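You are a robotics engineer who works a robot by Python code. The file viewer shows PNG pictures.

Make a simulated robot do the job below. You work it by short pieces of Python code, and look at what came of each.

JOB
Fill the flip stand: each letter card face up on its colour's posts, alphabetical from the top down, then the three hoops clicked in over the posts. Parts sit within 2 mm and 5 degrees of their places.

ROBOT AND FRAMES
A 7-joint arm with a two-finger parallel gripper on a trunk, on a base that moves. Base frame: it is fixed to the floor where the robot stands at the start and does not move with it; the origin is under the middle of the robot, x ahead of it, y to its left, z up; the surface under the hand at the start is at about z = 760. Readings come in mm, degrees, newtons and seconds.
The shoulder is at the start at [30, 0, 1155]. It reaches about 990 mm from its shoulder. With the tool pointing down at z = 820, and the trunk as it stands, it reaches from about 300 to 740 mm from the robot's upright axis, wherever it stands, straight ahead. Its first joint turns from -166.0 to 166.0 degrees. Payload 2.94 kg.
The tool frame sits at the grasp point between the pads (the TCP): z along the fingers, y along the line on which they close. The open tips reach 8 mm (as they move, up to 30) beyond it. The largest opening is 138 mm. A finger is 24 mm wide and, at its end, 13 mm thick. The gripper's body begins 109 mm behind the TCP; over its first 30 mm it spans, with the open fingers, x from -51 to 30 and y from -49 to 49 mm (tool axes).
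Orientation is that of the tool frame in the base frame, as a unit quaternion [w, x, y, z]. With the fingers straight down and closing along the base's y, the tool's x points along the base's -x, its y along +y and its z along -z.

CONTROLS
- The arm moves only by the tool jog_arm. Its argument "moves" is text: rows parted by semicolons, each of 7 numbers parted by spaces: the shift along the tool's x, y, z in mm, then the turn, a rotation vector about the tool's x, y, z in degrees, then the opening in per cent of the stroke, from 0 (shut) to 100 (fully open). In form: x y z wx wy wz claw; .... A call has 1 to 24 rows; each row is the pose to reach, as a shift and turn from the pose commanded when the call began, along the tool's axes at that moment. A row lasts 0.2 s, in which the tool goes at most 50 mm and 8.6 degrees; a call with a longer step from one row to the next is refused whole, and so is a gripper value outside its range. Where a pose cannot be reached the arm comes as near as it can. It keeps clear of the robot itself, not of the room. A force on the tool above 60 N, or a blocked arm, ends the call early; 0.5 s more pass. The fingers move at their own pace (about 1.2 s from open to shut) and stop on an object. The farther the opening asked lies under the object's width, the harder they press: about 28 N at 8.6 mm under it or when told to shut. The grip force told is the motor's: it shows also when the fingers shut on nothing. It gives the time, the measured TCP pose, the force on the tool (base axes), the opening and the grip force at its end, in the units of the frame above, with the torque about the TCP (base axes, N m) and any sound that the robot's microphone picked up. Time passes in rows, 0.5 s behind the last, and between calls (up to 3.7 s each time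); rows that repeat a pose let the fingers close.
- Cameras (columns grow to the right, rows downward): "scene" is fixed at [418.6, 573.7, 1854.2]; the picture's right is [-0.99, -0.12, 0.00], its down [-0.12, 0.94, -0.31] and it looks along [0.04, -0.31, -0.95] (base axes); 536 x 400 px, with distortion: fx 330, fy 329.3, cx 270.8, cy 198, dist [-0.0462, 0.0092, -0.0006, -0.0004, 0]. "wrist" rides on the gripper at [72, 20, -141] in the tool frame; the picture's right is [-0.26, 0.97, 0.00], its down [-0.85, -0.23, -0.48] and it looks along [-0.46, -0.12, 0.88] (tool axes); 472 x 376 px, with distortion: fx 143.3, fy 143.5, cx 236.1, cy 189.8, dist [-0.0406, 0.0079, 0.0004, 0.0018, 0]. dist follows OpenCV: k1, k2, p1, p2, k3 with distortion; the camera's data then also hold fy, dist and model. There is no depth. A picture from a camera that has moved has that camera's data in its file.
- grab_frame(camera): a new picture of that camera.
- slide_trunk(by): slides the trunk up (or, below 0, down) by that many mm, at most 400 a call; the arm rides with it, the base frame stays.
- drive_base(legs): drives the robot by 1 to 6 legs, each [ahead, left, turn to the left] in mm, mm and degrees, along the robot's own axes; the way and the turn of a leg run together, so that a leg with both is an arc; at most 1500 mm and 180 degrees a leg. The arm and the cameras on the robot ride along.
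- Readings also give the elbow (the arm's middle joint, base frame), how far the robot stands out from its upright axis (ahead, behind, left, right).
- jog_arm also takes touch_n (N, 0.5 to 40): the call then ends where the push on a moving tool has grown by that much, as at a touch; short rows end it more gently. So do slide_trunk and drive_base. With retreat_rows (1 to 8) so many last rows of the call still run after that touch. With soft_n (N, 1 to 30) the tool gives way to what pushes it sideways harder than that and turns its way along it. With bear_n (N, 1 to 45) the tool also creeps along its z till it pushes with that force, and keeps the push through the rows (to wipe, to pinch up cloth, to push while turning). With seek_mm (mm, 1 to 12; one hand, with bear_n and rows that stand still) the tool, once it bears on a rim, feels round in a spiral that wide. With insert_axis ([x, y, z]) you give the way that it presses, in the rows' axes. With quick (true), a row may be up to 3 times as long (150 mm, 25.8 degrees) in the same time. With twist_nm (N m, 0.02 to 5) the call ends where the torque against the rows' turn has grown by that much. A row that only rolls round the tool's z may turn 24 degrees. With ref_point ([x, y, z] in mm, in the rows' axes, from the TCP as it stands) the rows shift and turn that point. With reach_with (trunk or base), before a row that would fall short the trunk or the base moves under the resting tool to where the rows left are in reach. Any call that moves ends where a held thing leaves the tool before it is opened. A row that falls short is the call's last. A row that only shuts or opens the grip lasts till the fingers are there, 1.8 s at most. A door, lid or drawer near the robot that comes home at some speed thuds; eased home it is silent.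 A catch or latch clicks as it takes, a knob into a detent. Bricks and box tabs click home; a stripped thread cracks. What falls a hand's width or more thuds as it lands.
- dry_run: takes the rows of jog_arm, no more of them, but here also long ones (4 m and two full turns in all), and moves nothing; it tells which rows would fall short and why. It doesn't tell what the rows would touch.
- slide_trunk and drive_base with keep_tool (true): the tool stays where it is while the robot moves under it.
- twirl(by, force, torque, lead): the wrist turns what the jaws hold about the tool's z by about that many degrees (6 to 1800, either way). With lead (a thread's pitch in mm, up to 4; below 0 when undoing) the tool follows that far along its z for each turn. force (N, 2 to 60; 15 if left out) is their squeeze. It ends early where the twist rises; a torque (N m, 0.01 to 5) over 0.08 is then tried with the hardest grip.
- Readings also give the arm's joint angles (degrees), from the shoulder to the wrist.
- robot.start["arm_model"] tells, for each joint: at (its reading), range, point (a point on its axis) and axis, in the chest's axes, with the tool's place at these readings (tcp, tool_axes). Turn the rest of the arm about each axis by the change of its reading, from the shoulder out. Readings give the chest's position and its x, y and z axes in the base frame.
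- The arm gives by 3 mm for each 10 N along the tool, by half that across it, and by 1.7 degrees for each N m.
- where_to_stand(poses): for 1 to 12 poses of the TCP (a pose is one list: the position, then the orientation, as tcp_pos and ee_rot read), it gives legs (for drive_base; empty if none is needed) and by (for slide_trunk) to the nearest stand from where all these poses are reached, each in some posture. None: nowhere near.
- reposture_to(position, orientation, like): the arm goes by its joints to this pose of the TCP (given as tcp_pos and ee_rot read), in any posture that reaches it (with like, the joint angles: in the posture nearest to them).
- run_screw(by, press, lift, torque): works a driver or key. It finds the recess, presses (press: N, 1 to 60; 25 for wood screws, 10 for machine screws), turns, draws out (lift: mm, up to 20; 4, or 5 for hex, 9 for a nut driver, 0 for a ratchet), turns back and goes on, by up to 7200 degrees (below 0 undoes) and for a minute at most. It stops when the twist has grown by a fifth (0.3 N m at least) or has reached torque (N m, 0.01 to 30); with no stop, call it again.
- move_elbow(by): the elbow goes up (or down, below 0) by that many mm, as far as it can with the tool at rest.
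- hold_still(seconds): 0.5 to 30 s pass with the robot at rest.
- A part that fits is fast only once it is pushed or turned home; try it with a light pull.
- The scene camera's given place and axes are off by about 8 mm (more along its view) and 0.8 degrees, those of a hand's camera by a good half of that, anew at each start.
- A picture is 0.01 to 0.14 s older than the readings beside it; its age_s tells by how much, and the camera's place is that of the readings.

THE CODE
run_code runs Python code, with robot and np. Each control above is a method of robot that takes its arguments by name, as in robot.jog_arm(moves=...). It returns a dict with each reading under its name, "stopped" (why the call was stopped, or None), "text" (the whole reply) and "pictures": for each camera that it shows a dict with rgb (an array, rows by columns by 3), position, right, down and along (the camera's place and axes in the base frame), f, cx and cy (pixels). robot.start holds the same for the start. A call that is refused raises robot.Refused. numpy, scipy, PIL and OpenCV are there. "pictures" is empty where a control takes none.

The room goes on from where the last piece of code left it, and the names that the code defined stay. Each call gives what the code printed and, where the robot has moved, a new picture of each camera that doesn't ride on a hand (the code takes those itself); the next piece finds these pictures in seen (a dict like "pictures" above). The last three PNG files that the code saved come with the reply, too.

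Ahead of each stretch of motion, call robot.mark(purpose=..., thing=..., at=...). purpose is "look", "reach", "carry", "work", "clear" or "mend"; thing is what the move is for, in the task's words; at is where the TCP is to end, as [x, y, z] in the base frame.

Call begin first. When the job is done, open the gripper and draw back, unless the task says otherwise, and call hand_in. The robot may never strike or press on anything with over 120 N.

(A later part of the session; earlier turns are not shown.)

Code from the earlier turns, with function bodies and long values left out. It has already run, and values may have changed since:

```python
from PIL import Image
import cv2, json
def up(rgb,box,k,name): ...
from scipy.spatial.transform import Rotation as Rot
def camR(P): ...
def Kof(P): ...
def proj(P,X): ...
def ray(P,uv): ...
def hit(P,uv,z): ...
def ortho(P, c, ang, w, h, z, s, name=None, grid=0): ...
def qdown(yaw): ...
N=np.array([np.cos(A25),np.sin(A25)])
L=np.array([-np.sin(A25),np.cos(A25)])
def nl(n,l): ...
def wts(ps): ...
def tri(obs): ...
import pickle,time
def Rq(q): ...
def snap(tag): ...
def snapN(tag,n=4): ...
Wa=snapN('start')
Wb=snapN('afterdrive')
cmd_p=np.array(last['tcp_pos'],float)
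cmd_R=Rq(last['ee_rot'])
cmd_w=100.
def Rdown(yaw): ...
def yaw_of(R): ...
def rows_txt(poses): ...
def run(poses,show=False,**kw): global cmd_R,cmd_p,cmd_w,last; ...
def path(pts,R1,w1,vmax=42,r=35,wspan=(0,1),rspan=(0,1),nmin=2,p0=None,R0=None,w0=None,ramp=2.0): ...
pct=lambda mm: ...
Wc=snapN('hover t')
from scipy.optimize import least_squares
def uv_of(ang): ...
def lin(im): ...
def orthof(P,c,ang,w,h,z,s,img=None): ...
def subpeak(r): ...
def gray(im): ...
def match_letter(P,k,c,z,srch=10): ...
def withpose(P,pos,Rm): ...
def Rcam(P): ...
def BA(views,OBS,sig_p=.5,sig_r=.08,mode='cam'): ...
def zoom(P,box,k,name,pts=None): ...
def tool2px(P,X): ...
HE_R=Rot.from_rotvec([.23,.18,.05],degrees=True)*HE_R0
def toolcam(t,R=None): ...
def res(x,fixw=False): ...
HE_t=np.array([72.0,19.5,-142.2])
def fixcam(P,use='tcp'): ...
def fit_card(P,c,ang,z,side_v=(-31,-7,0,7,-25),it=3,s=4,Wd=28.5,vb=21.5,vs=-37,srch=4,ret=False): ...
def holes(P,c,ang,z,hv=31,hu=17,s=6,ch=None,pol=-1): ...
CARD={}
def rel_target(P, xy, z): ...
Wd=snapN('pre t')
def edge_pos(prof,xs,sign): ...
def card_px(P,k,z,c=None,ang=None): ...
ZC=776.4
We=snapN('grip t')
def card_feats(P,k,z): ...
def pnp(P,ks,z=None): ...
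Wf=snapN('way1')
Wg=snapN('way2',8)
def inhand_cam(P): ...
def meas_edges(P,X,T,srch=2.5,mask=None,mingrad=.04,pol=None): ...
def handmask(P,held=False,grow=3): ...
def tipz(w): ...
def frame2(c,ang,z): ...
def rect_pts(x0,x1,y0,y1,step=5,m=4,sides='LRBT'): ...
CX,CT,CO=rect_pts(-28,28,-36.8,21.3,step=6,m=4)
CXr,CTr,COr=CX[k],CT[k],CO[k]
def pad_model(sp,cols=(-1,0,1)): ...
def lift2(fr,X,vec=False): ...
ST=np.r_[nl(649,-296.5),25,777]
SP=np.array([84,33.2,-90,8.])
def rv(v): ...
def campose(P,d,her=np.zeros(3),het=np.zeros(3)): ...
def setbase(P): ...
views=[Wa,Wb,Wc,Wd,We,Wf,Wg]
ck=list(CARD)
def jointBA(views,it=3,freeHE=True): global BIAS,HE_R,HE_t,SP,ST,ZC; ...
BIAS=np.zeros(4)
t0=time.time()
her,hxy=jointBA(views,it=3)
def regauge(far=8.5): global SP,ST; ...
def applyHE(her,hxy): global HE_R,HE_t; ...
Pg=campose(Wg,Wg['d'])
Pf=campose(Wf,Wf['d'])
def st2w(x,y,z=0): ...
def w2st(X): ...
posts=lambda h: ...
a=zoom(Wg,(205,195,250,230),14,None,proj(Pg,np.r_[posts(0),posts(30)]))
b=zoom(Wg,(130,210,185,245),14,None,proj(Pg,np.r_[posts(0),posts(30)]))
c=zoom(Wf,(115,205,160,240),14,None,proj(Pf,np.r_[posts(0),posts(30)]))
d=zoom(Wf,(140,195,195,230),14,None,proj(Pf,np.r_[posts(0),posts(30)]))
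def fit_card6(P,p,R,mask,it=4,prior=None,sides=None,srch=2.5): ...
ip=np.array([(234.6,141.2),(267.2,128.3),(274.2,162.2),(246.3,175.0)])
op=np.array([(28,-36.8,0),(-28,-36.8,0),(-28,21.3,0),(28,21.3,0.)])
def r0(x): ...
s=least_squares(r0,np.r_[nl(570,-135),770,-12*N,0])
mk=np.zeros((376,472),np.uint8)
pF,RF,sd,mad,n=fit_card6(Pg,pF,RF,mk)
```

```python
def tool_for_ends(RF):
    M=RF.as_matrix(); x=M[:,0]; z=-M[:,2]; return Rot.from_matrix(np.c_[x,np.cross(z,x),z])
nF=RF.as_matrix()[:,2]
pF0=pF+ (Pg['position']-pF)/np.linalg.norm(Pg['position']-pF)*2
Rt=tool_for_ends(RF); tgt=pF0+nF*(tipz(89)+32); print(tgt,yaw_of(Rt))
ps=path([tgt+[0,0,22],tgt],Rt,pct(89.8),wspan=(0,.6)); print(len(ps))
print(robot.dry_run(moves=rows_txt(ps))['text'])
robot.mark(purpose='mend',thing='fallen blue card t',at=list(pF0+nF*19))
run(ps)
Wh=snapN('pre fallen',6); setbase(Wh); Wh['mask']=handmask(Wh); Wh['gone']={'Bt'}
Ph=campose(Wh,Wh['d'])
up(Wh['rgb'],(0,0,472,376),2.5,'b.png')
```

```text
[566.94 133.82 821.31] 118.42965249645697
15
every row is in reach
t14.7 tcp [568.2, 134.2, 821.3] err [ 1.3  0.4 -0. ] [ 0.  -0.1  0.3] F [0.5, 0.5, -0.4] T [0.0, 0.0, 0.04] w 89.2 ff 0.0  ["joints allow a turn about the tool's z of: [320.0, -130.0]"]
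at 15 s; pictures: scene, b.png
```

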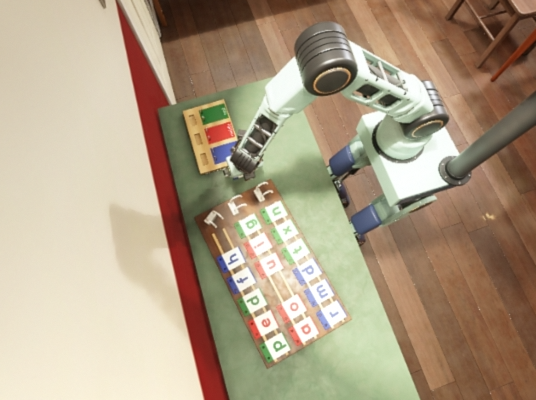

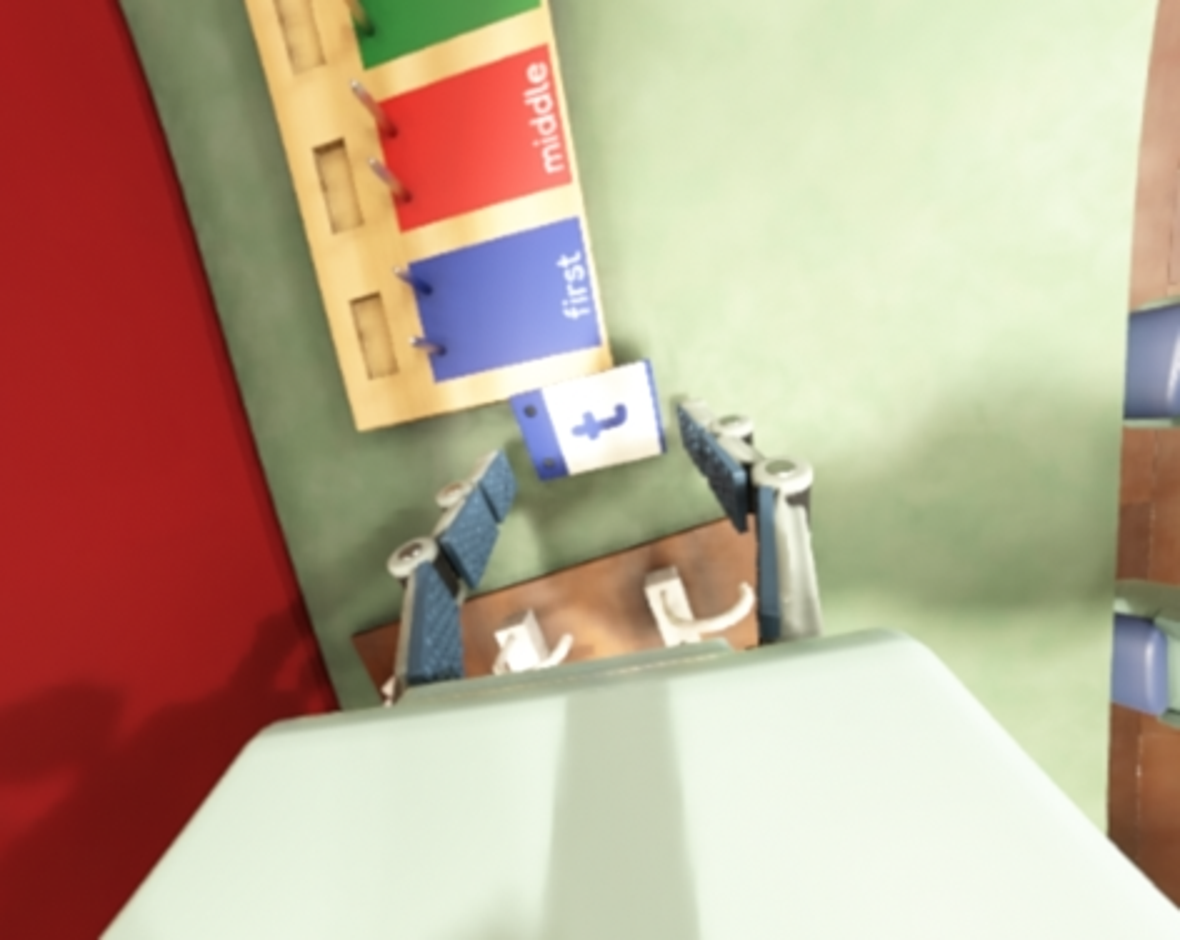

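```python
Wh['gone']=set(ck)
# coarse-to-fine pose of a view against the stand
def loc_stand(P,cols=(-1,0,1),it=3,srch=(3.5,2,1.6),sp=.8,sr=.15,quiet=False):
    X,T,O,ci=pad_model(SP); ok=np.isin(ci,cols); X,T,O=X[ok],T[ok],O[ok]; fr=frame2(ST,ST[2],ST[3]); XP=lift2(fr,X)
    for sr_ in srch:
        i,q,n=meas_edges(campose(P,P['d']),XP,lift2(fr,T,1),sr_,P['mask'],.05,lift2(fr,O,1))
        s=least_squares(lambda d: np.r_[(((q-proj(campose(P,d),XP[i]))*n).sum(1)-BIAS[1])/.2,d[:3]/sp,d[3:]/sr],P['d'],loss='soft_l1'); P['d']=s.x
    if not quiet: print('loc',len(i),s.x,'sd',np.sqrt(np.diag(np.linalg.inv(s.jac.T@s.jac))),'mad',np.median(np.abs(s.fun))*.2)
    return campose(P,P['d'])
loc_stand(Wh)
views.append(Wh)
_pm=pad_model
def pad_model(sp,cols=(-1,0,1)): return _pm([sp[0],sp[1],sp[2],8.5+0*sp[3]],cols)
her,hxy=jointBA(views,it=2); applyHE(her,hxy); SP[3]=8.5
print(HE_t,ST[:2]@N,ST[:2]@L)
Pg=campose(Wg,Wg['d']); Pf=campose(Wf,Wf['d']); Ph=campose(Wh,Wh['d'])
def fit_card6m(Ps,masks,p,R,it=4,srch=3):
    for _ in range(it):
        M=R.as_matrix(); fr=(p,M[:,0],M[:,1])
        ob=[meas_edges(P,lift2(fr,CX),lift2(fr,CT,1),srch,m,.04,lift2(fr,CO,1)) for P,m in zip(Ps,masks)]
        def res(x):
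            M2=rv(x[3:6])@M
            return np.concatenate([(((q-proj(P,lift2((p+x[:3],M2[:,0],M2[:,1]),CX[i])))*n).sum(1)-x[6])/.15 for P,(i,q,n) in zip(Ps,ob)])
        s=least_squares(res,np.zeros(7),loss='soft_l1'); p=p+s.x[:3]; R=Rot.from_matrix(rv(s.x[3:6])@M); srch=1.8
    print('bias',s.x[6],'sd',np.sqrt(np.diag(np.linalg.inv(s.jac.T@s.jac))),np.median(np.abs(s.fun))*.15); return p,R
pF2,RF2=fit_card6m([Pg,Ph],[mk,None],pF0,RF); print(pF2,RF2.as_euler('ZYX',degrees=True))
for cx in(-28,28):
    for cy in(-40,40): print(cx,cy,w2st(pF2+RF2.apply([cx,cy,0])))
pc=lambda h: np.array([st2w(c*SP[0]+s*17,-.5,h) for c in(-1,0,1) for s in(-1,1)])
zoom(Wh,(115,0,215,160),7.5,'a.png',proj(Ph,np.r_[pc(0),pc(28)]))
ortho(Ph,st2w(-45,-15),ST[2],200,170,ST[3],6.5,'b.png',10)
zoom(Wh,(180,130,290,210),10,'c.png',proj(Ph,pF2+RF2.apply([[x,y,0] for x in(-28,28) for y in(-40,40)]+[[17,31,0],[-17,31,0]])));
```

```text
loc 100 [-0.91  0.97 -2.11  0.01  0.02 -0.07] sd [0.17 0.13 0.34 0.07 0.09 0.05] mad 0.0912739288328772
code20:54: RuntimeWarning: invalid value encountered in sqrt
  sd=np.sqrt(np.diag(np.linalg.pinv(s.jac.T@s.jac)))
her [ 0.   -0.03  0.01] [0.05 0.05 0.08] hxy [-0.21 -0.01] ZC 775.5165044440587 0.45896033210590953 ST [713.32   6.16  25.14 776.45] [0.81 0.67 0.09 0.8 ] SP [      83.58       33.81      -91.15 -1126288.89] [0.25 0.13 0.37  nan] bias [ 0.44 -0.29 -0.05  0.  ] mad px 0.10106280872253276
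[[ 0.58 -0.75 -0.13 -0.01  0.06  0.02]
 [-0.18 -0.39  1.44  0.11 -0.02  0.03]
 [ 0.69  0.7   0.49  0.07 -0.03 -0.05]
 [-0.23 -0.16  0.46 -0.02  0.08 -0.06]
 [ 0.38  0.19  0.58  0.02 -0.02 -0.  ]
 [ 0.05 -0.17 -1.   -0.19  0.01 -0.04]
 [-0.21  0.39 -1.08 -0.05 -0.06  0.1 ]
 [-0.17  0.46 -1.03  0.17  0.04 -0.04]]
[  71.65   19.54 -142.2 ] 649.0937657487364 -295.8790728465128
bias 0.08908455026233102 sd [0.09 0.08 0.5  0.5  0.46 0.19 0.05] 0.08537937845739615
[576.89 117.55 769.53] [-61.69 -19.84   1.39]
-28 -40 [-182.55 -117.56  -17.34]
-28 40 [-187.63  -37.74  -15.51]
28 -40 [-129.95 -114.65    1.67]
28 40 [-135.04  -34.83    3.5 ]
at 15 s; pictures: a.png, b.png, c.png
```

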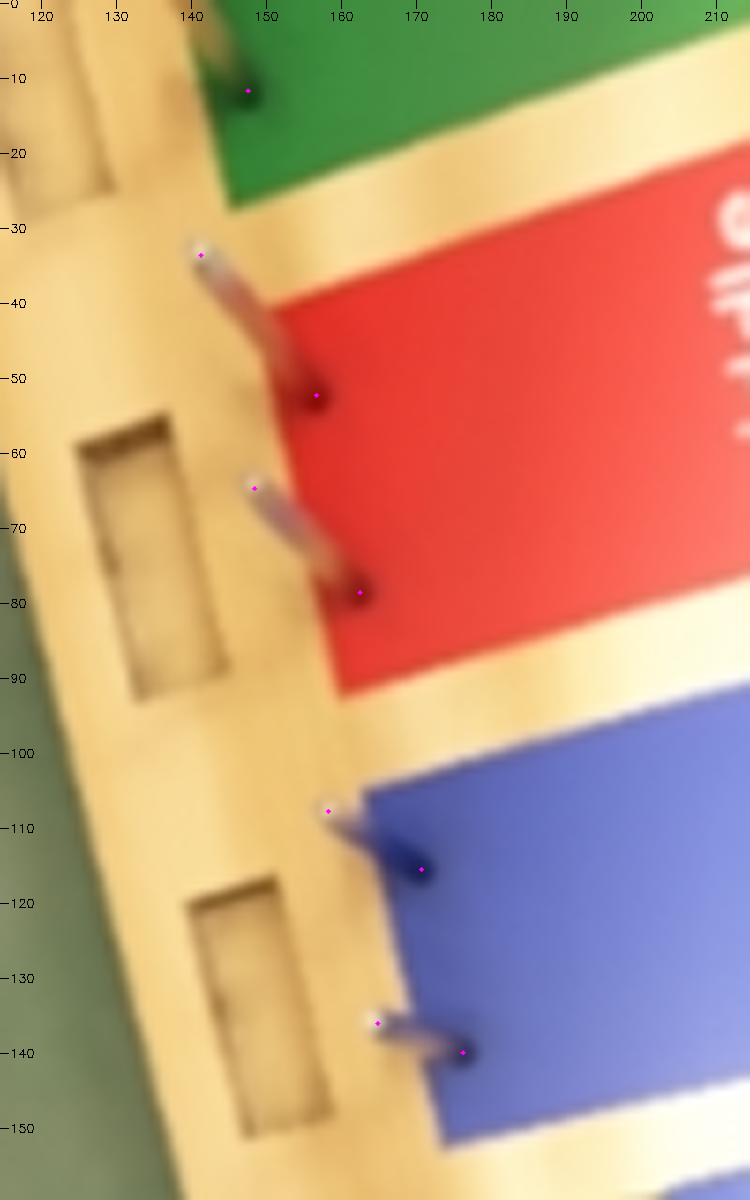

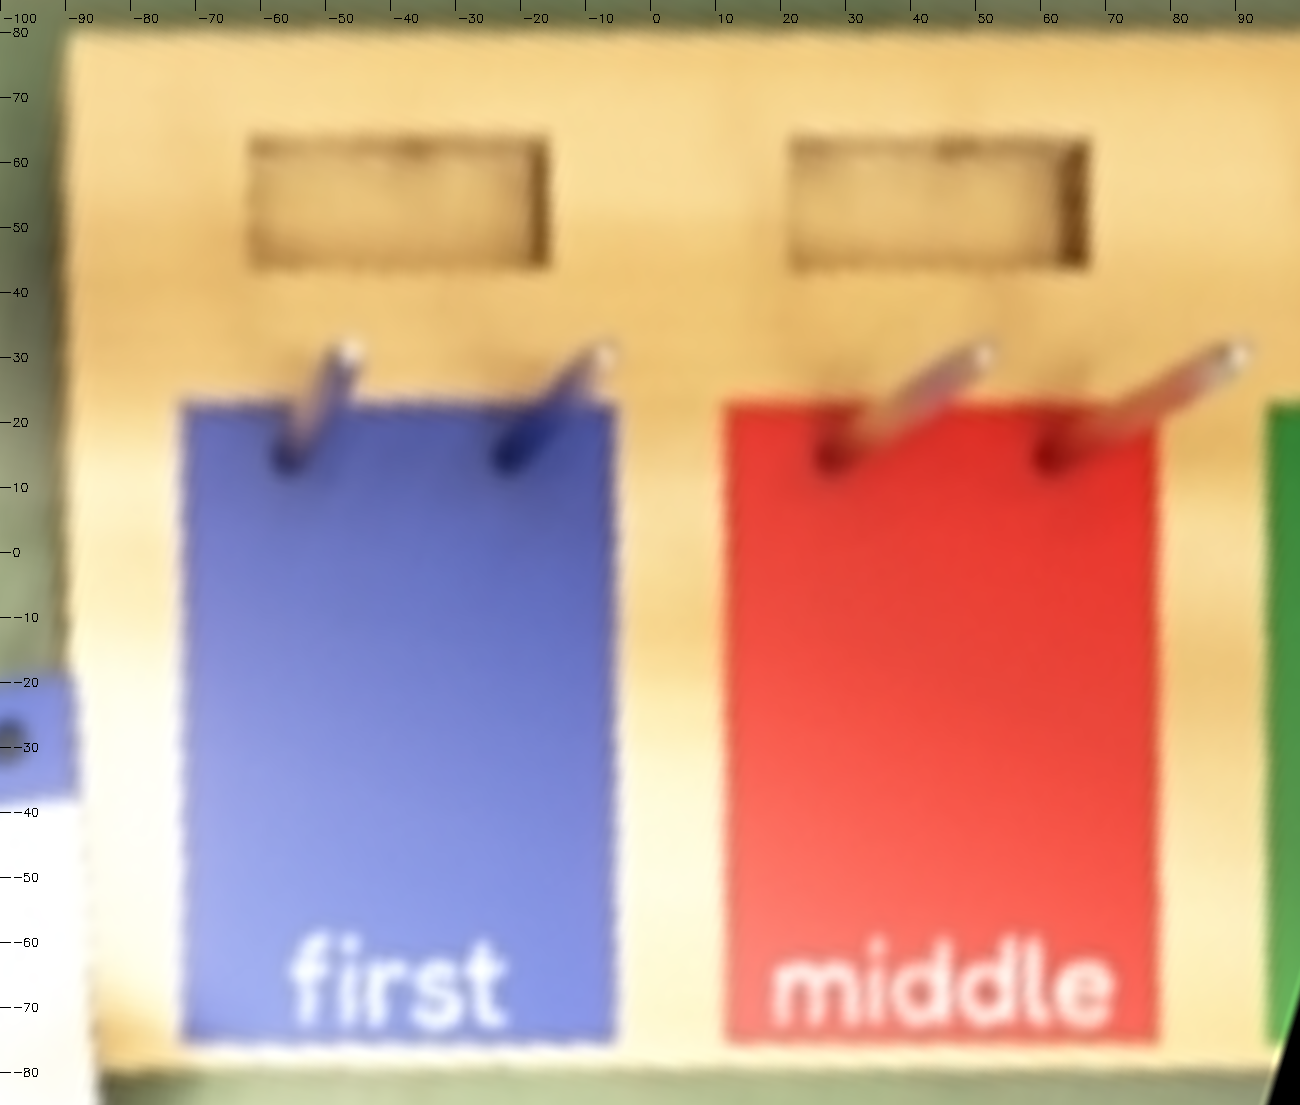

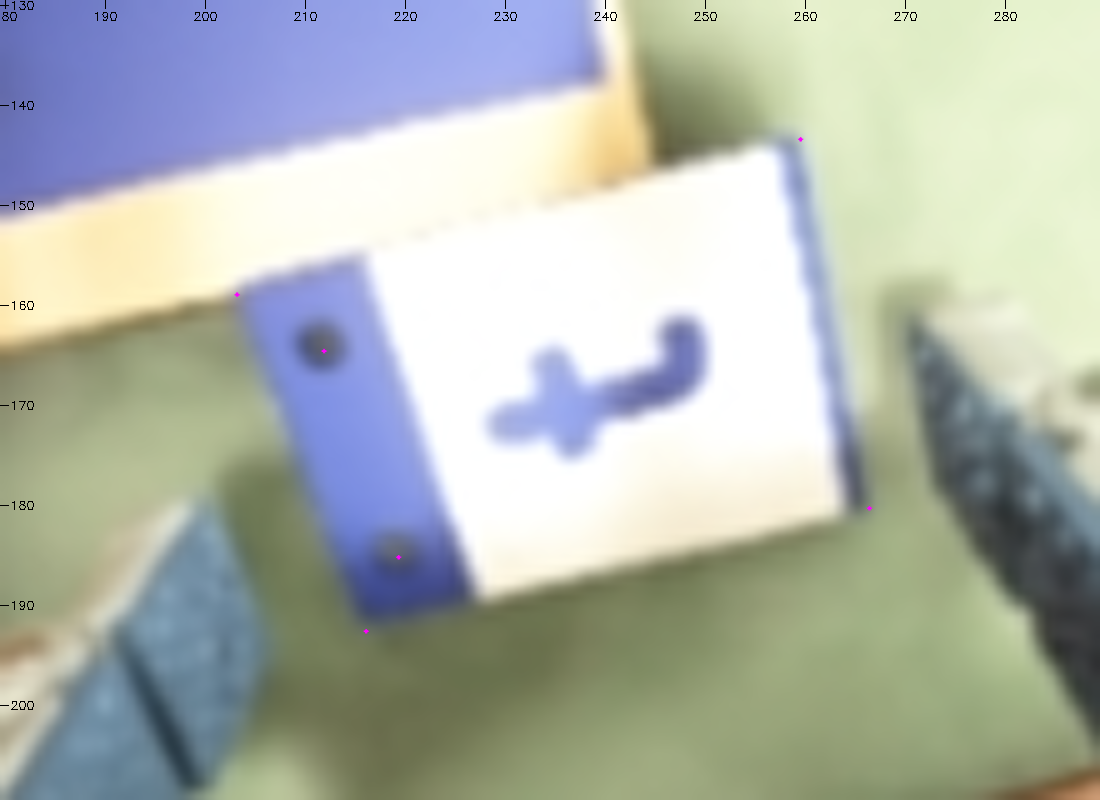

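```python
def true_pose(P):
    p,R=P['base']; return p+P['d'][:3],Rot.from_rotvec(P['d'][3:],degrees=True)*R
def cmd_for(P,p,R):
    # command that puts the tool truly at p,R, given the offset seen in picture P
    tp,tR=true_pose(P); cp,cR=P['cmd']
    return cp+(np.asarray(p)-tp),R*tR.inv()*cR
RF2=Rot.from_euler('ZYX',[-61.65,-19.8,.3],degrees=True); nF=RF2.as_matrix()[:,2]
p,R=cmd_for(Wh,pF2+nF*(tipz(80)-6.0),tool_for_ends(RF2))
ps=path([p],R,cmd_w,nmin=4); ps+=[(p,R,cmd_w),(p,R,pct(69))]
run(ps)
Wi=snapN('grip fallen',4); setbase(Wi)
zoom(Wi,(170,120,300,220),9,'a.png');
```

```text
t16.8 tcp [574.3, 123.7, 790.0] err [0.8 0.9 1.9] [0.1 0.  0.2] F [-0.3, 2.4, 8.7] T [0.02, 0.1, -0.04] w 80.1 ff 23.4  ['mean force: [-0.67, 0.96, 6.85]', "joints allow a turn about the tool's z of: [330.0, -130.0]"]
at 17 s; pictures: scene, a.png
```

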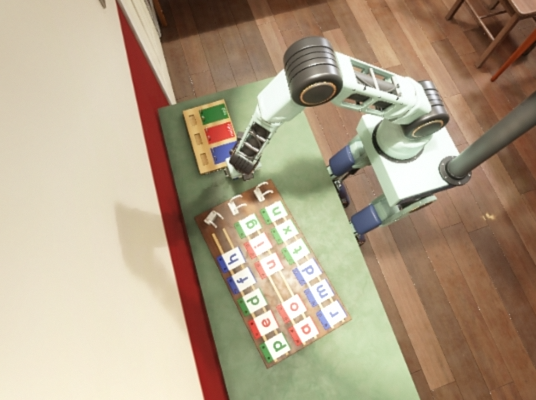

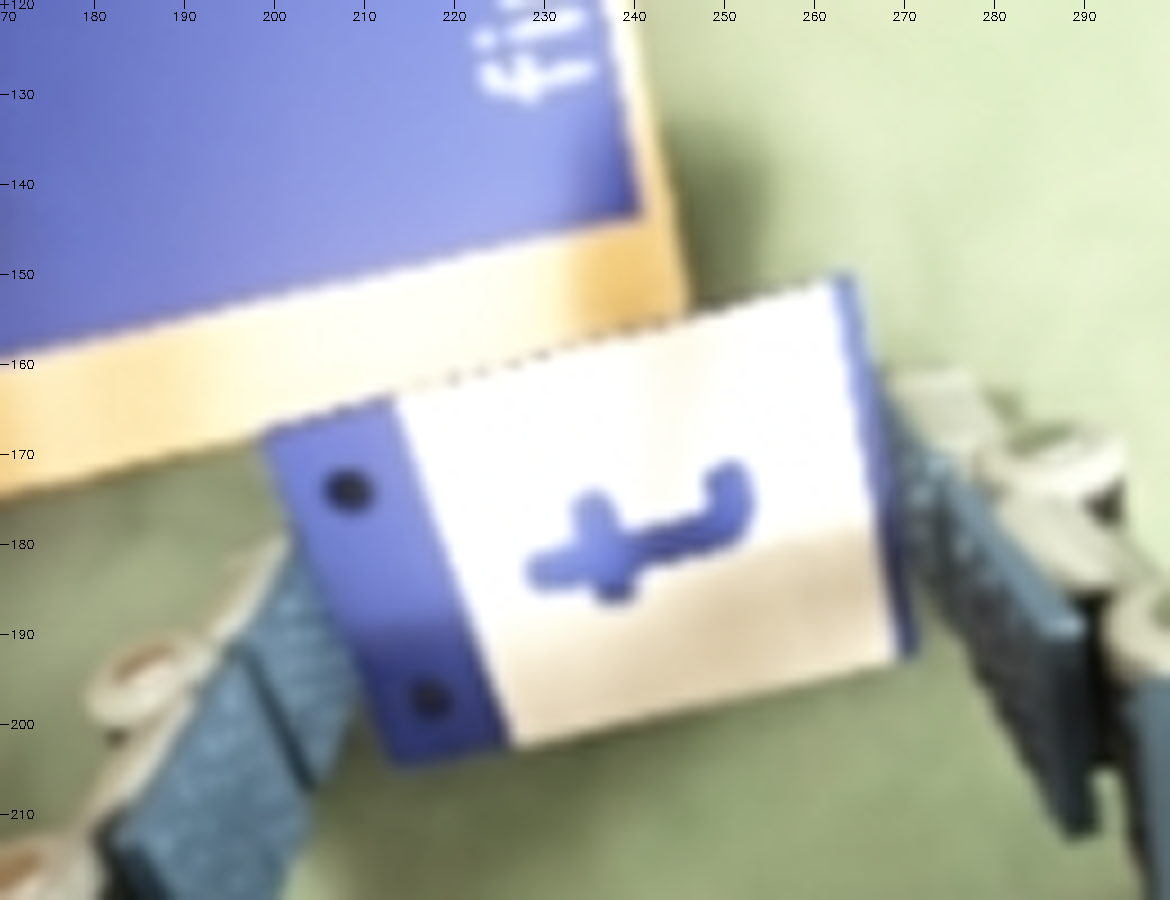

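```python
def inhand(P,p0,R0,tilt_sd=.5,z_sd=1.0,quiet=False,sides_clear=None):
    """card pose in the tool frame"""
    C=toolcam(HE_t); C['rgb']=P['rgb']; p,R=np.array(p0,float),R0; srch=3
    for _ in range(4):
        M=R.as_matrix(); fr=(p,M[:,0],M[:,1])
        i,q,n=meas_edges(C,lift2(fr,CX),lift2(fr,CT,1),srch,None,.06,lift2(fr,CO,1))
        def res(x):
            M2=rv(x[3:6])@M; e=Rot.from_matrix(M2@R0.as_matrix().T).as_rotvec(degrees=True)
            return np.r_[(((q-proj(C,lift2((p+x[:3],M2[:,0],M2[:,1]),CX[i])))*n).sum(1)-x[6])/.15,e[:2]/tilt_sd,(p[2]+x[2]-p0[2])/z_sd,(x[6]-.15)/.2]
        s=least_squares(res,np.zeros(7),loss='cauchy'); p=p+s.x[:3]; R=Rot.from_matrix(rv(s.x[3:6])@M); srch=1.8
    if not quiet: print('inhand',p,(R*R0.inv()).as_rotvec(degrees=True),'bias %.2f'%s.x[6],'n',len(i),'mad %.2f'%(np.median(np.abs(s.fun))*.15),'sd',np.sqrt(np.diag(np.linalg.inv(s.jac.T@s.jac)))[:6])
    return p,R
R_ENDS=Rot.from_matrix(np.array([[1,0,0],[0,-1,0],[0,0,-1.]]))
hp,hR=inhand(Wi,[0,0,19.5],R_ENDS,tilt_sd=1.5,z_sd=2)
Wi['mask']=handmask(Wi); 
C=toolcam(HE_t); cv2.fillConvexPoly(Wi['mask'],cv2.convexHull(proj(C,hp+hR.apply([[x,y,0] for x in(-32,32) for y in(-44,44)])).round().astype(np.int32)),1)
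loc_stand(Wi); tp,tR=true_pose(Wi); print('card now',tp+tR.apply(hp),pF2)
HOLEV=31.2; POSTV=-.5; POSTH=28.5; TH=3.
def card_goal(col,ztop):
    return st2w(col*SP[0],POSTV-HOLEV,ztop),Rot.from_euler('z',ST[2]-90,degrees=True)
def tool_for_card(cp,cR,hp,hR):
    R=cR*hR.inv(); return cp-R.apply(hp),R
p,R=cmd_for(Wh,*tool_for_card(*card_goal(-1,POSTH+TH+12),hp,hR))
print(p,yaw_of(R),R.apply([0,0,1]))
robot.mark(purpose='carry',thing='blue card t to the blue posts',at=list(p-[0,0,37]))
ps=path([np.r_[cmd_p[:2]+nF[:2]*25,p[2]+8],p+[0,0,8],p],R,cmd_w,vmax=25,r=25,rspan=(.1,.85)); print(len(ps))
run(ps)
Wj=snapN('above posts',4); setbase(Wj)
hp,hR=inhand(Wj,hp,R_ENDS,tilt_sd=1.5,z_sd=2)
up(Wj['rgb'],(0,0,472,376),2.5,'b.png')
```

```text
inhand [-0.4   0.57 20.45] [ 0.46 -0.02  0.48] bias 0.06 n 35 mad 0.05 sd [0.67 0.12 1.57 0.56 0.41 0.19]
loc 89 [-0.13  0.35  0.08  0.01 -0.04 -0.12] sd [0.12 0.1  0.24 0.06 0.08 0.05] mad 0.047678973026898275
card now [576.29 117.18 769.79] [576.89 117.55 769.53]
[649.65  68.07 841.43] 115.50931589914643 [-0.01 -0.01 -1.  ]
9
t19.0 tcp [650.6, 69.0, 840.5] err [ 1.   0.9 -0.9] [-0.2  0.   0.1] F [0.5, -0.1, -0.6] T [-0.03, -0.02, 0.0] w 80.1 ff 24.0  ["joints allow a turn about the tool's z of: [330.0, -100.0]"]
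inhand [-0.25  0.27 21.1 ] [-2.13 -1.43  0.21] bias 0.09 n 33 mad 0.07 sd [0.57 0.12 1.33 0.86 0.53 0.24]
at 19 s; pictures: scene, b.png
```

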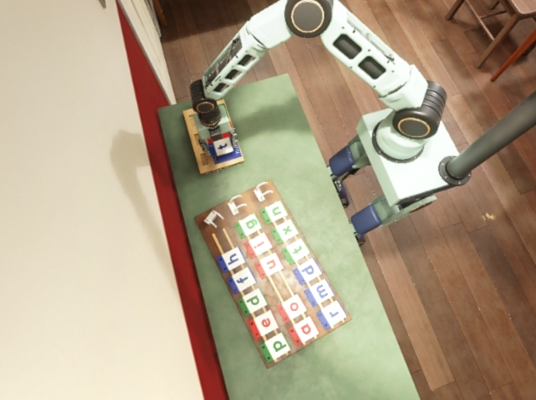

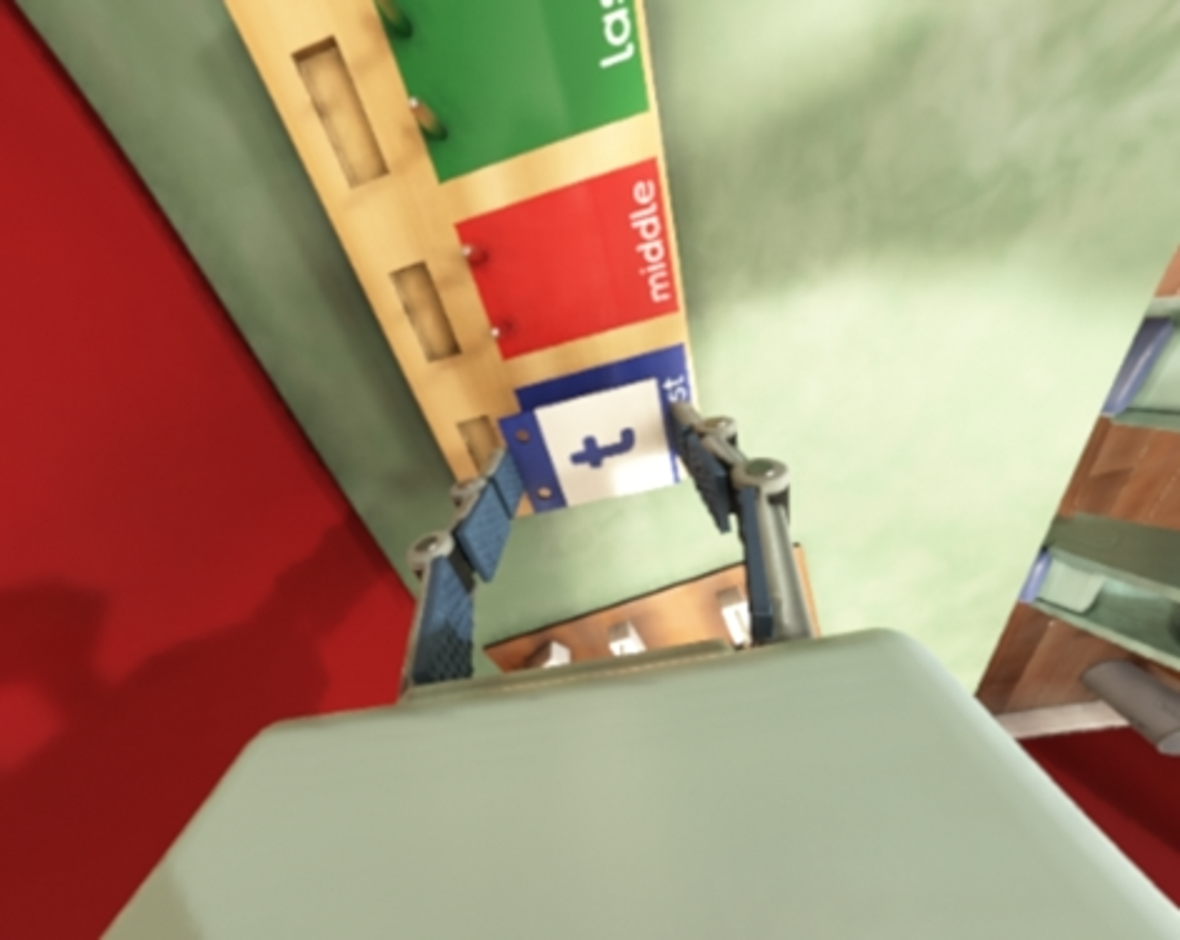

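```python
def cardmask(P,hp,hR,m=3):
    mk=handmask(P); C=toolcam(HE_t)
    cv2.fillConvexPoly(mk,cv2.convexHull(proj(C,hp+hR.apply([[x,y,z] for x in(-28-m,28+m) for y in(-40-m,40+m) for z in(0,-3)])).round().astype(np.int32)),1); return mk
hp,hR=inhand(Wj,[0,0,20.2],R_ENDS,tilt_sd=.3,z_sd=.5)
inhand(Wi,[0,0,20.2],R_ENDS,tilt_sd=.3,z_sd=.5)
Wj['mask']=cardmask(Wj,hp,hR); Pj=loc_stand(Wj)
tp,tR=true_pose(Wj); print('true-cmd',tp-cmd_p,(tR*cmd_R.inv()).as_rotvec(degrees=True))
print('holes',w2st(tp+tR.apply(hp+hR.apply([[-17,HOLEV,0],[17,HOLEV,0]])))+[SP[0],0,0])
C=toolcam(HE_t); hpx=proj(C,hp+hR.apply([[-17,HOLEV,0],[17,HOLEV,0]]+[[x,y,0] for x in(-28,28) for y in(-40,40)]))
a=zoom(Wi,(190,140,285,215),7,None,hpx); b=zoom(Wj,(190,140,285,215),7,None,hpx); Image.fromarray(np.hstack([a,b])).save('a.png')
zoom(Wj,(140,0,240,160),7,'b.png',proj(Pj,np.r_[pc(0),pc(28)]));
```

```text
inhand [ 0.09  0.34 20.29] [-2.04 -1.39  0.24] bias -0.01 n 33 mad 0.07 sd [0.24 0.09 0.52 0.83 0.53 0.24]
inhand [-0.3   0.56 20.26] [ 0.11 -0.01  0.43] bias 0.03 n 35 mad 0.04 sd [0.22 0.07 0.5  0.32 0.24 0.18]
loc 86 [ 1.76 -0.67 -1.05  0.08 -0.05  0.  ] sd [0.21 0.19 0.27 0.14 0.14 0.05] mad 0.04795297386238434
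true-cmd [ 2.08 -0.61 -1.51] [-0.08 -0.03  0.06]
holes [[-15.01   0.84  42.06]
 [ 18.99   0.93  41.39]]
at 19 s; pictures: a.png, b.png
```

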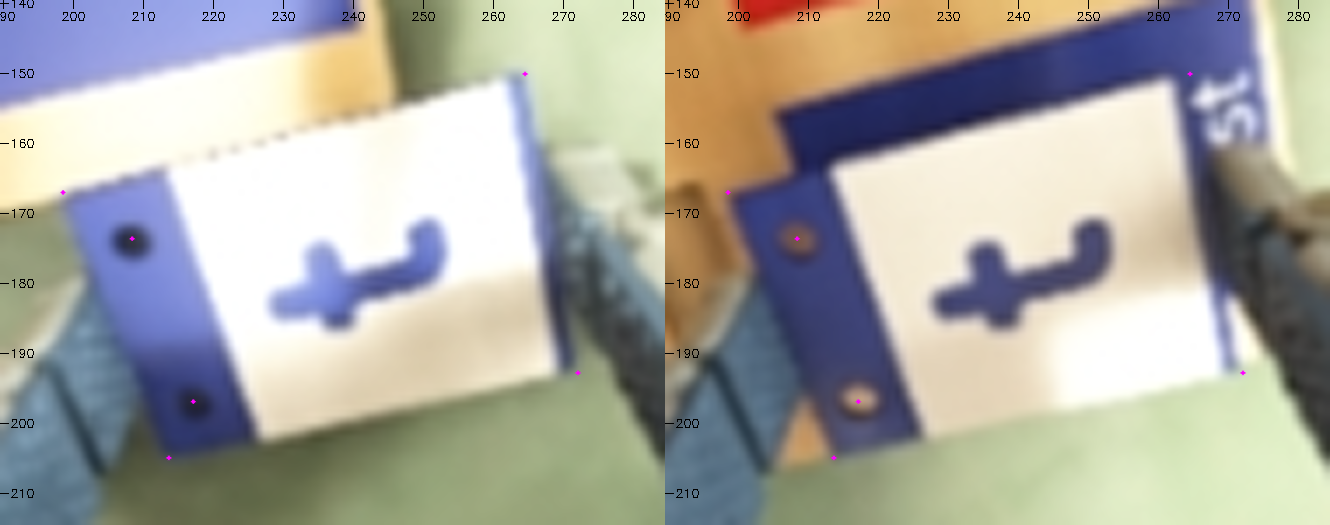

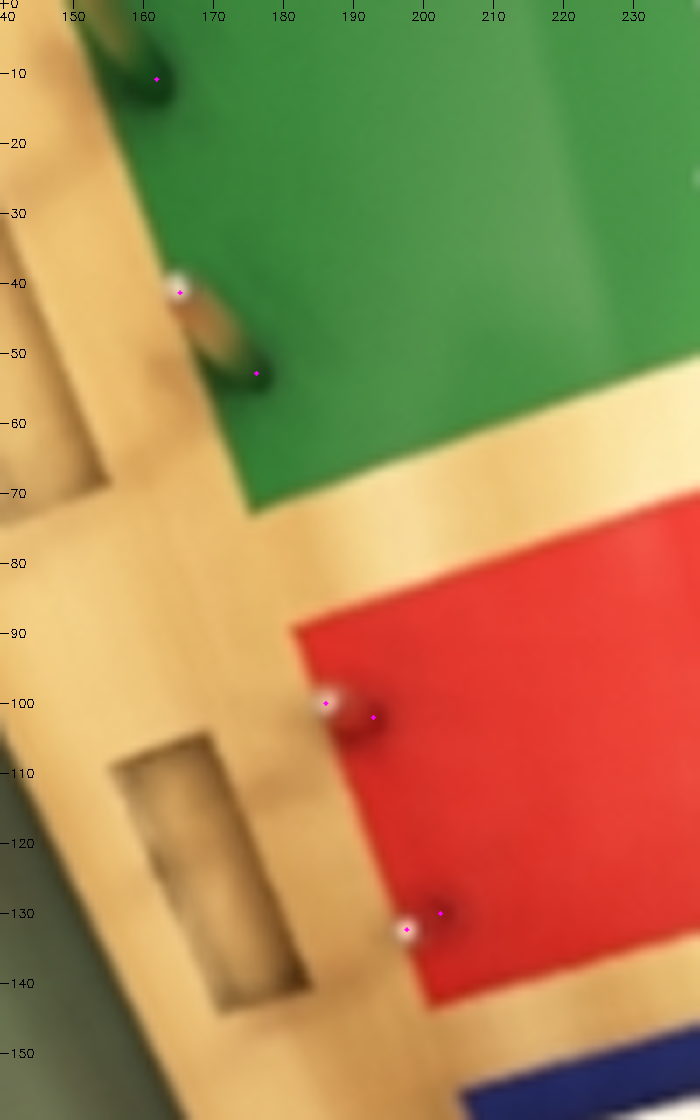

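```python
def rob(r,c=1.): return np.sign(r)*c*np.sqrt(np.log1p((r/c)**2))
def inhand(P,p0,R0,tilt_sd=.3,z_sd=.5,quiet=False,y_sd=None):
    C=toolcam(HE_t); C['rgb']=P['rgb']; p,R=np.array(p0,float),R0; srch=3
    for _ in range(4):
        M=R.as_matrix(); fr=(p,M[:,0],M[:,1])
        i,q,n=meas_edges(C,lift2(fr,CX),lift2(fr,CT,1),srch,None,.06,lift2(fr,CO,1))
        def res(x):
            M2=rv(x[3:6])@M; e=Rot.from_matrix(M2@R0.as_matrix().T).as_rotvec(degrees=True)
            return np.r_[rob((((q-proj(C,lift2((p+x[:3],M2[:,0],M2[:,1]),CX[i])))*n).sum(1)-x[6])/.2),e[:2]/tilt_sd,e[2]/.3,(p[2]+x[2]-p0[2])/z_sd,(x[6]-.1)/.2]
        s=least_squares(res,np.zeros(7)); p=p+s.x[:3]; R=Rot.from_matrix(rv(s.x[3:6])@M); srch=1.8
    if not quiet: print('inhand',p,(R*R0.inv()).as_rotvec(degrees=True),'bias %.2f'%s.x[6],'n',len(i),'mad %.2f'%(np.median(np.abs(s.fun))*.2))
    return p,R
def hole_err(P,col,hp,hR):
    tp,tR=true_pose(P); H=w2st(tp+tR.apply(hp+hR.apply([[-17,HOLEV,0],[17,HOLEV,0]])))-[[col*SP[0]-17,POSTV,0],[col*SP[0]+17,POSTV,0]]
    print('holes',H.ravel(),'true-cmd',tp-P['cmd'][0],(tR*P['cmd'][1].inv()).as_rotvec(degrees=True)); return H
hp,hR=inhand(Wj,[0,0,20.2],R_ENDS); hole_err(Wj,-1,hp,hR)
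p,R=cmd_for(Wj,*tool_for_card(*card_goal(-1,POSTH+TH+3),hp,hR))
run(path([p],R,cmd_w,nmin=3))
Wk=snapN('at posts',4); setbase(Wk); Wk['d']=Wj['d'].copy()
hp,hR=inhand(Wk,[0,0,20.2],R_ENDS); Wk['mask']=cardmask(Wk,hp,hR); Pk=loc_stand(Wk); hole_err(Wk,-1,hp,hR)
zoom(Wk,(170,120,300,220),9,'a.png',proj(Pk,pc(28)[:2]));
```

```text
inhand [ 0.12  0.5  20.35] [-0.16 -0.2   0.35] bias 0.00 n 33 mad 0.08
holes [ 2.08  1.23 42.68  2.08  1.28 42.71] true-cmd [ 2.08 -0.61 -1.51] [-0.08 -0.03  0.06]
t20.0 tcp [647.3, 69.2, 831.9] err [-0.1 -0.1 -0.9] [-0.2  0.3  0.2] F [0.1, -1.3, -0.1] T [0.05, -0.01, -0.02] w 80.1 ff 23.0  ["joints allow a turn about the tool's z of: [330.0, -100.0]"]
inhand [ 0.06  0.51 20.36] [-0.12 -0.26  0.31] bias 0.01 n 34 mad 0.09
loc 85 [ 1.19 -0.44 -0.85  0.07 -0.04 -0.01] sd [0.18 0.16 0.26 0.14 0.13 0.04] mad 0.05233564299435611
holes [-0.33 -1.22 34.66 -0.33 -1.17 34.54] true-cmd [ 1.   -0.91 -1.31] [-0.05  0.22  0.11]
at 20 s; pictures: scene, a.png
```

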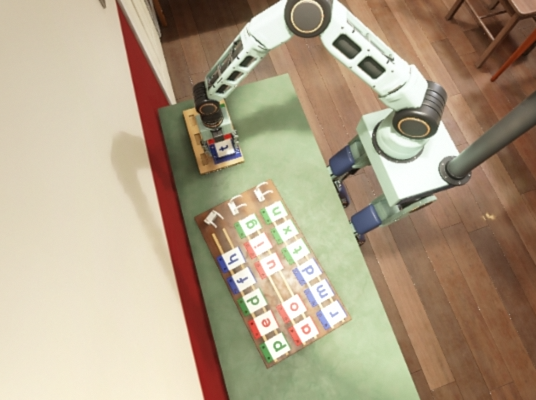

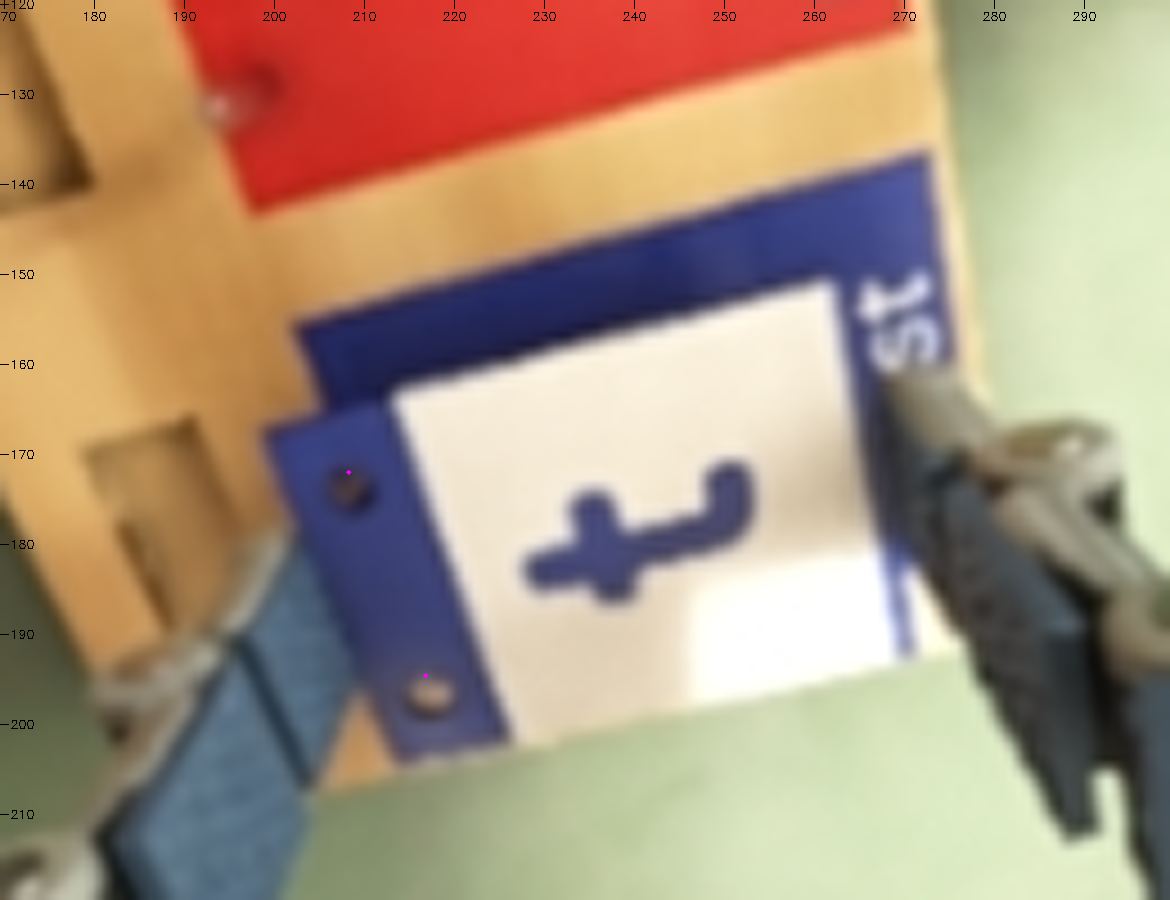

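```python
def line(p1,R1,w,steps):
    u=np.cumsum(steps)/np.sum(steps); p0=cmd_p.copy(); R0=cmd_R; r=(R0.inv()*R1).as_rotvec()
    return [(np.r_[p0[:2]+(p1[:2]-p0[:2])*min(1,(i+1)/1),p0[2]+(p1[2]-p0[2])*ui],R0*Rot.from_rotvec(r),w) for i,ui in enumerate(u)]
p,R=cmd_for(Wk,*tool_for_card(*card_goal(-1,3.4),hp,hR))
p[:2]=cmd_p[:2]+.55*(p[:2]-cmd_p[:2]); R=cmd_R
ps=line(p,R,cmd_w,[1.5,3,4,5,5,5,4,2,1.2,.6]); ps+=[ps[-1]]*2
run(ps,touch_n=6)
Wl=snapN('down',4); setbase(Wl); Wl['d']=Wk['d'].copy()
hp2,hR2=inhand(Wl,[0,0,20.2],R_ENDS); Wl['mask']=cardmask(Wl,hp2,hR2); Pl=loc_stand(Wl); hole_err(Wl,-1,hp2,hR2)
zoom(Wl,(170,120,300,220),9,'a.png',proj(Pl,pc(28)[:2]));
```

```text
t22.5 tcp [648.8, 69.9, 804.9] err [0.8 0.4 3.4] [0. 0. 0.] F [0.5, -0.1, 0.7] T [0.0, -0.02, 0.03] w 80.1 ff 23.4 STOP:stopped in row 10: the force on the tool changed by as much as was asked; the commanded pose now lies on the row's line, as far along as the tool got ["joints allow a turn about the tool's z of: [330.0, -100.0]", "stopped in row 10: the force on the tool changed by as much as was asked; the commanded pose now lies on the row's line, as far along as the tool got"]
inhand [ 0.2   0.55 20.33] [-0.07 -0.03  0.23] bias -0.02 n 27 mad 0.07
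loc 80 [ 0.4  -0.54 -0.26  0.04 -0.1  -0.04] sd [0.15 0.09 0.23 0.12 0.14 0.05] mad 0.0641872182782428
holes [-0.43 -0.41  7.82 -0.43 -0.31  7.84] true-cmd [ 0.25 -0.94 -0.26] [ 0.04 -0.1  -0.04]
at 22 s; pictures: scene, a.png
```

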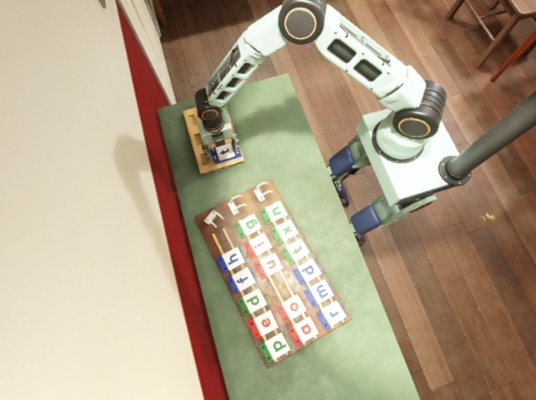

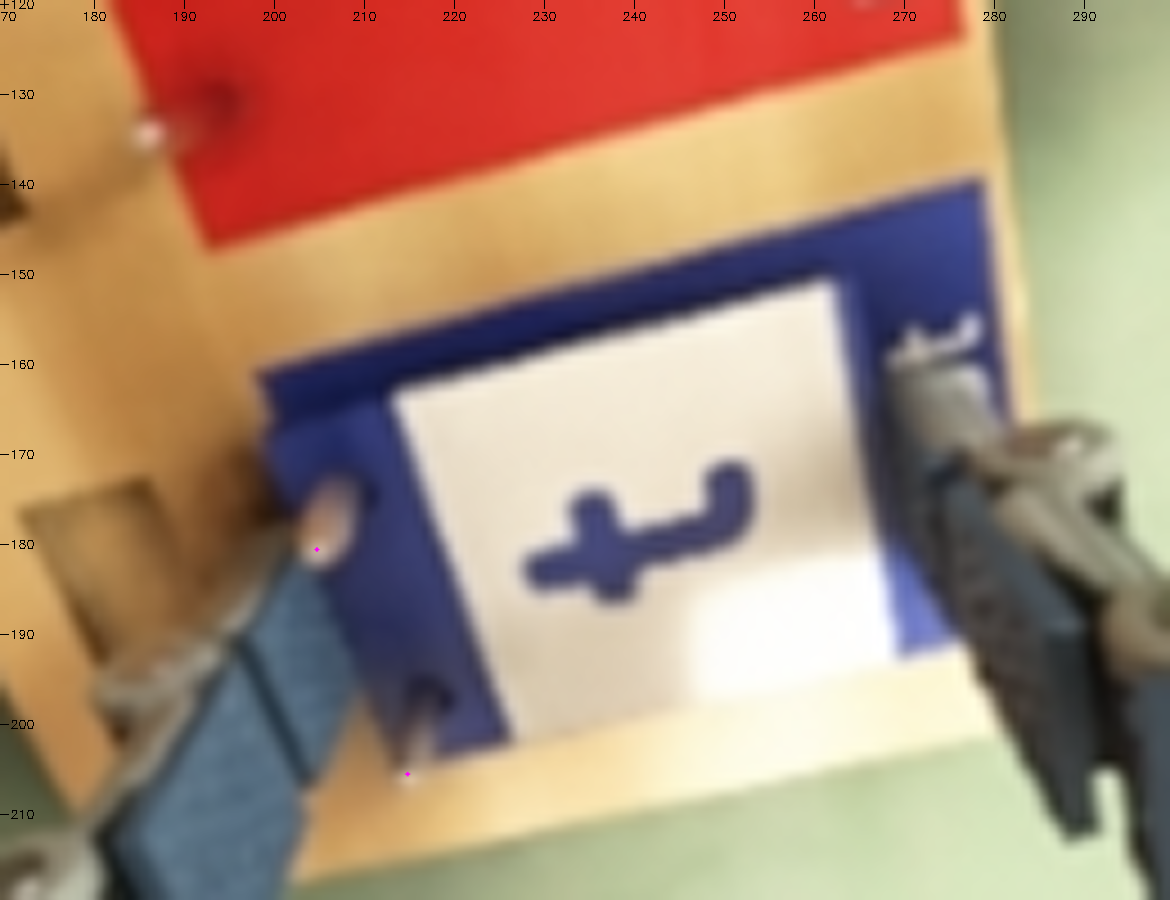

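```python
_tipz=tipz
TIPX=3.0
robot.mark(purpose='clear',thing='blue card t',at=list(cmd_p+[0,0,45]))
run([(cmd_p.copy(),cmd_R,pct(88))])
Wm=snapN('released',4); setbase(Wm); Wm['d']=Wl['d'].copy(); Wm['mask']=cardmask(Wm,hp2,hR2,5); Pm=loc_stand(Wm)
def fit_top(P,Pc_,col,z,mask=None,free_z=True,quiet=False,zsd=3):
    """top card on the stand: x,y,ang,z"""
    p=st2w(col*SP[0],POSTV-HOLEV,z); ang=ST[2]; srch=3
    for _ in range(4):
        fr=frame2(p,ang,p[2]); i,q,n=meas_edges(Pc_,lift2(fr,CX),lift2(fr,CT,1),srch,mask,.06,lift2(fr,CO,1))
        def res(x): return np.r_[rob((((q-proj(Pc_,lift2(frame2(p[:2]+x[:2],ang+x[3],p[2]+x[2]),CX[i])))*n).sum(1)-x[4])/.2),(p[2]+x[2]-ST[3]-z)/zsd,(x[4]-.05)/.1]
        s=least_squares(res,np.zeros(5)); p=p+s.x[:3]; ang+=s.x[3]; srch=1.8
    e=w2st(p)-[col*SP[0],POSTV-HOLEV,0]
    if not quiet: print('top card',col,e,'dang %.2f'%(ang-ST[2]),'n',len(i),'bias %.2f mad %.2f'%(s.x[4],np.median(np.abs(s.fun))*.2))
    return e,ang-ST[2]
fit_top(Wm,Pm,-1,3); fit_top(Wm,Pm,-1,3,zsd=.1)
zoom(Wm,(170,120,300,220),9,'a.png');
```

```text
t23.0 tcp [648.6, 69.8, 804.8] err [-0.2 -0.1 -0.1] [0. 0. 0.] F [-0.2, 0.4, 0.1] T [0.0, -0.01, -0.01] w 87.5 ff 0.0  ['mean force: [-0.01, 0.04, -0.14]', "joints allow a turn about the tool's z of: [330.0, -100.0]"]
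loc 80 [ 0.37 -0.54 -0.21  0.04 -0.08 -0.05] sd [0.15 0.09 0.23 0.12 0.14 0.05] mad 0.048368025094636946
top card -1 [-0.57 -0.17  2.07] dang 0.03 n 36 bias 0.07 mad 0.06
top card -1 [-0.23 -0.25  2.99] dang 0.00 n 34 bias -0.02 mad 0.08
at 23 s; pictures: scene, a.png
```

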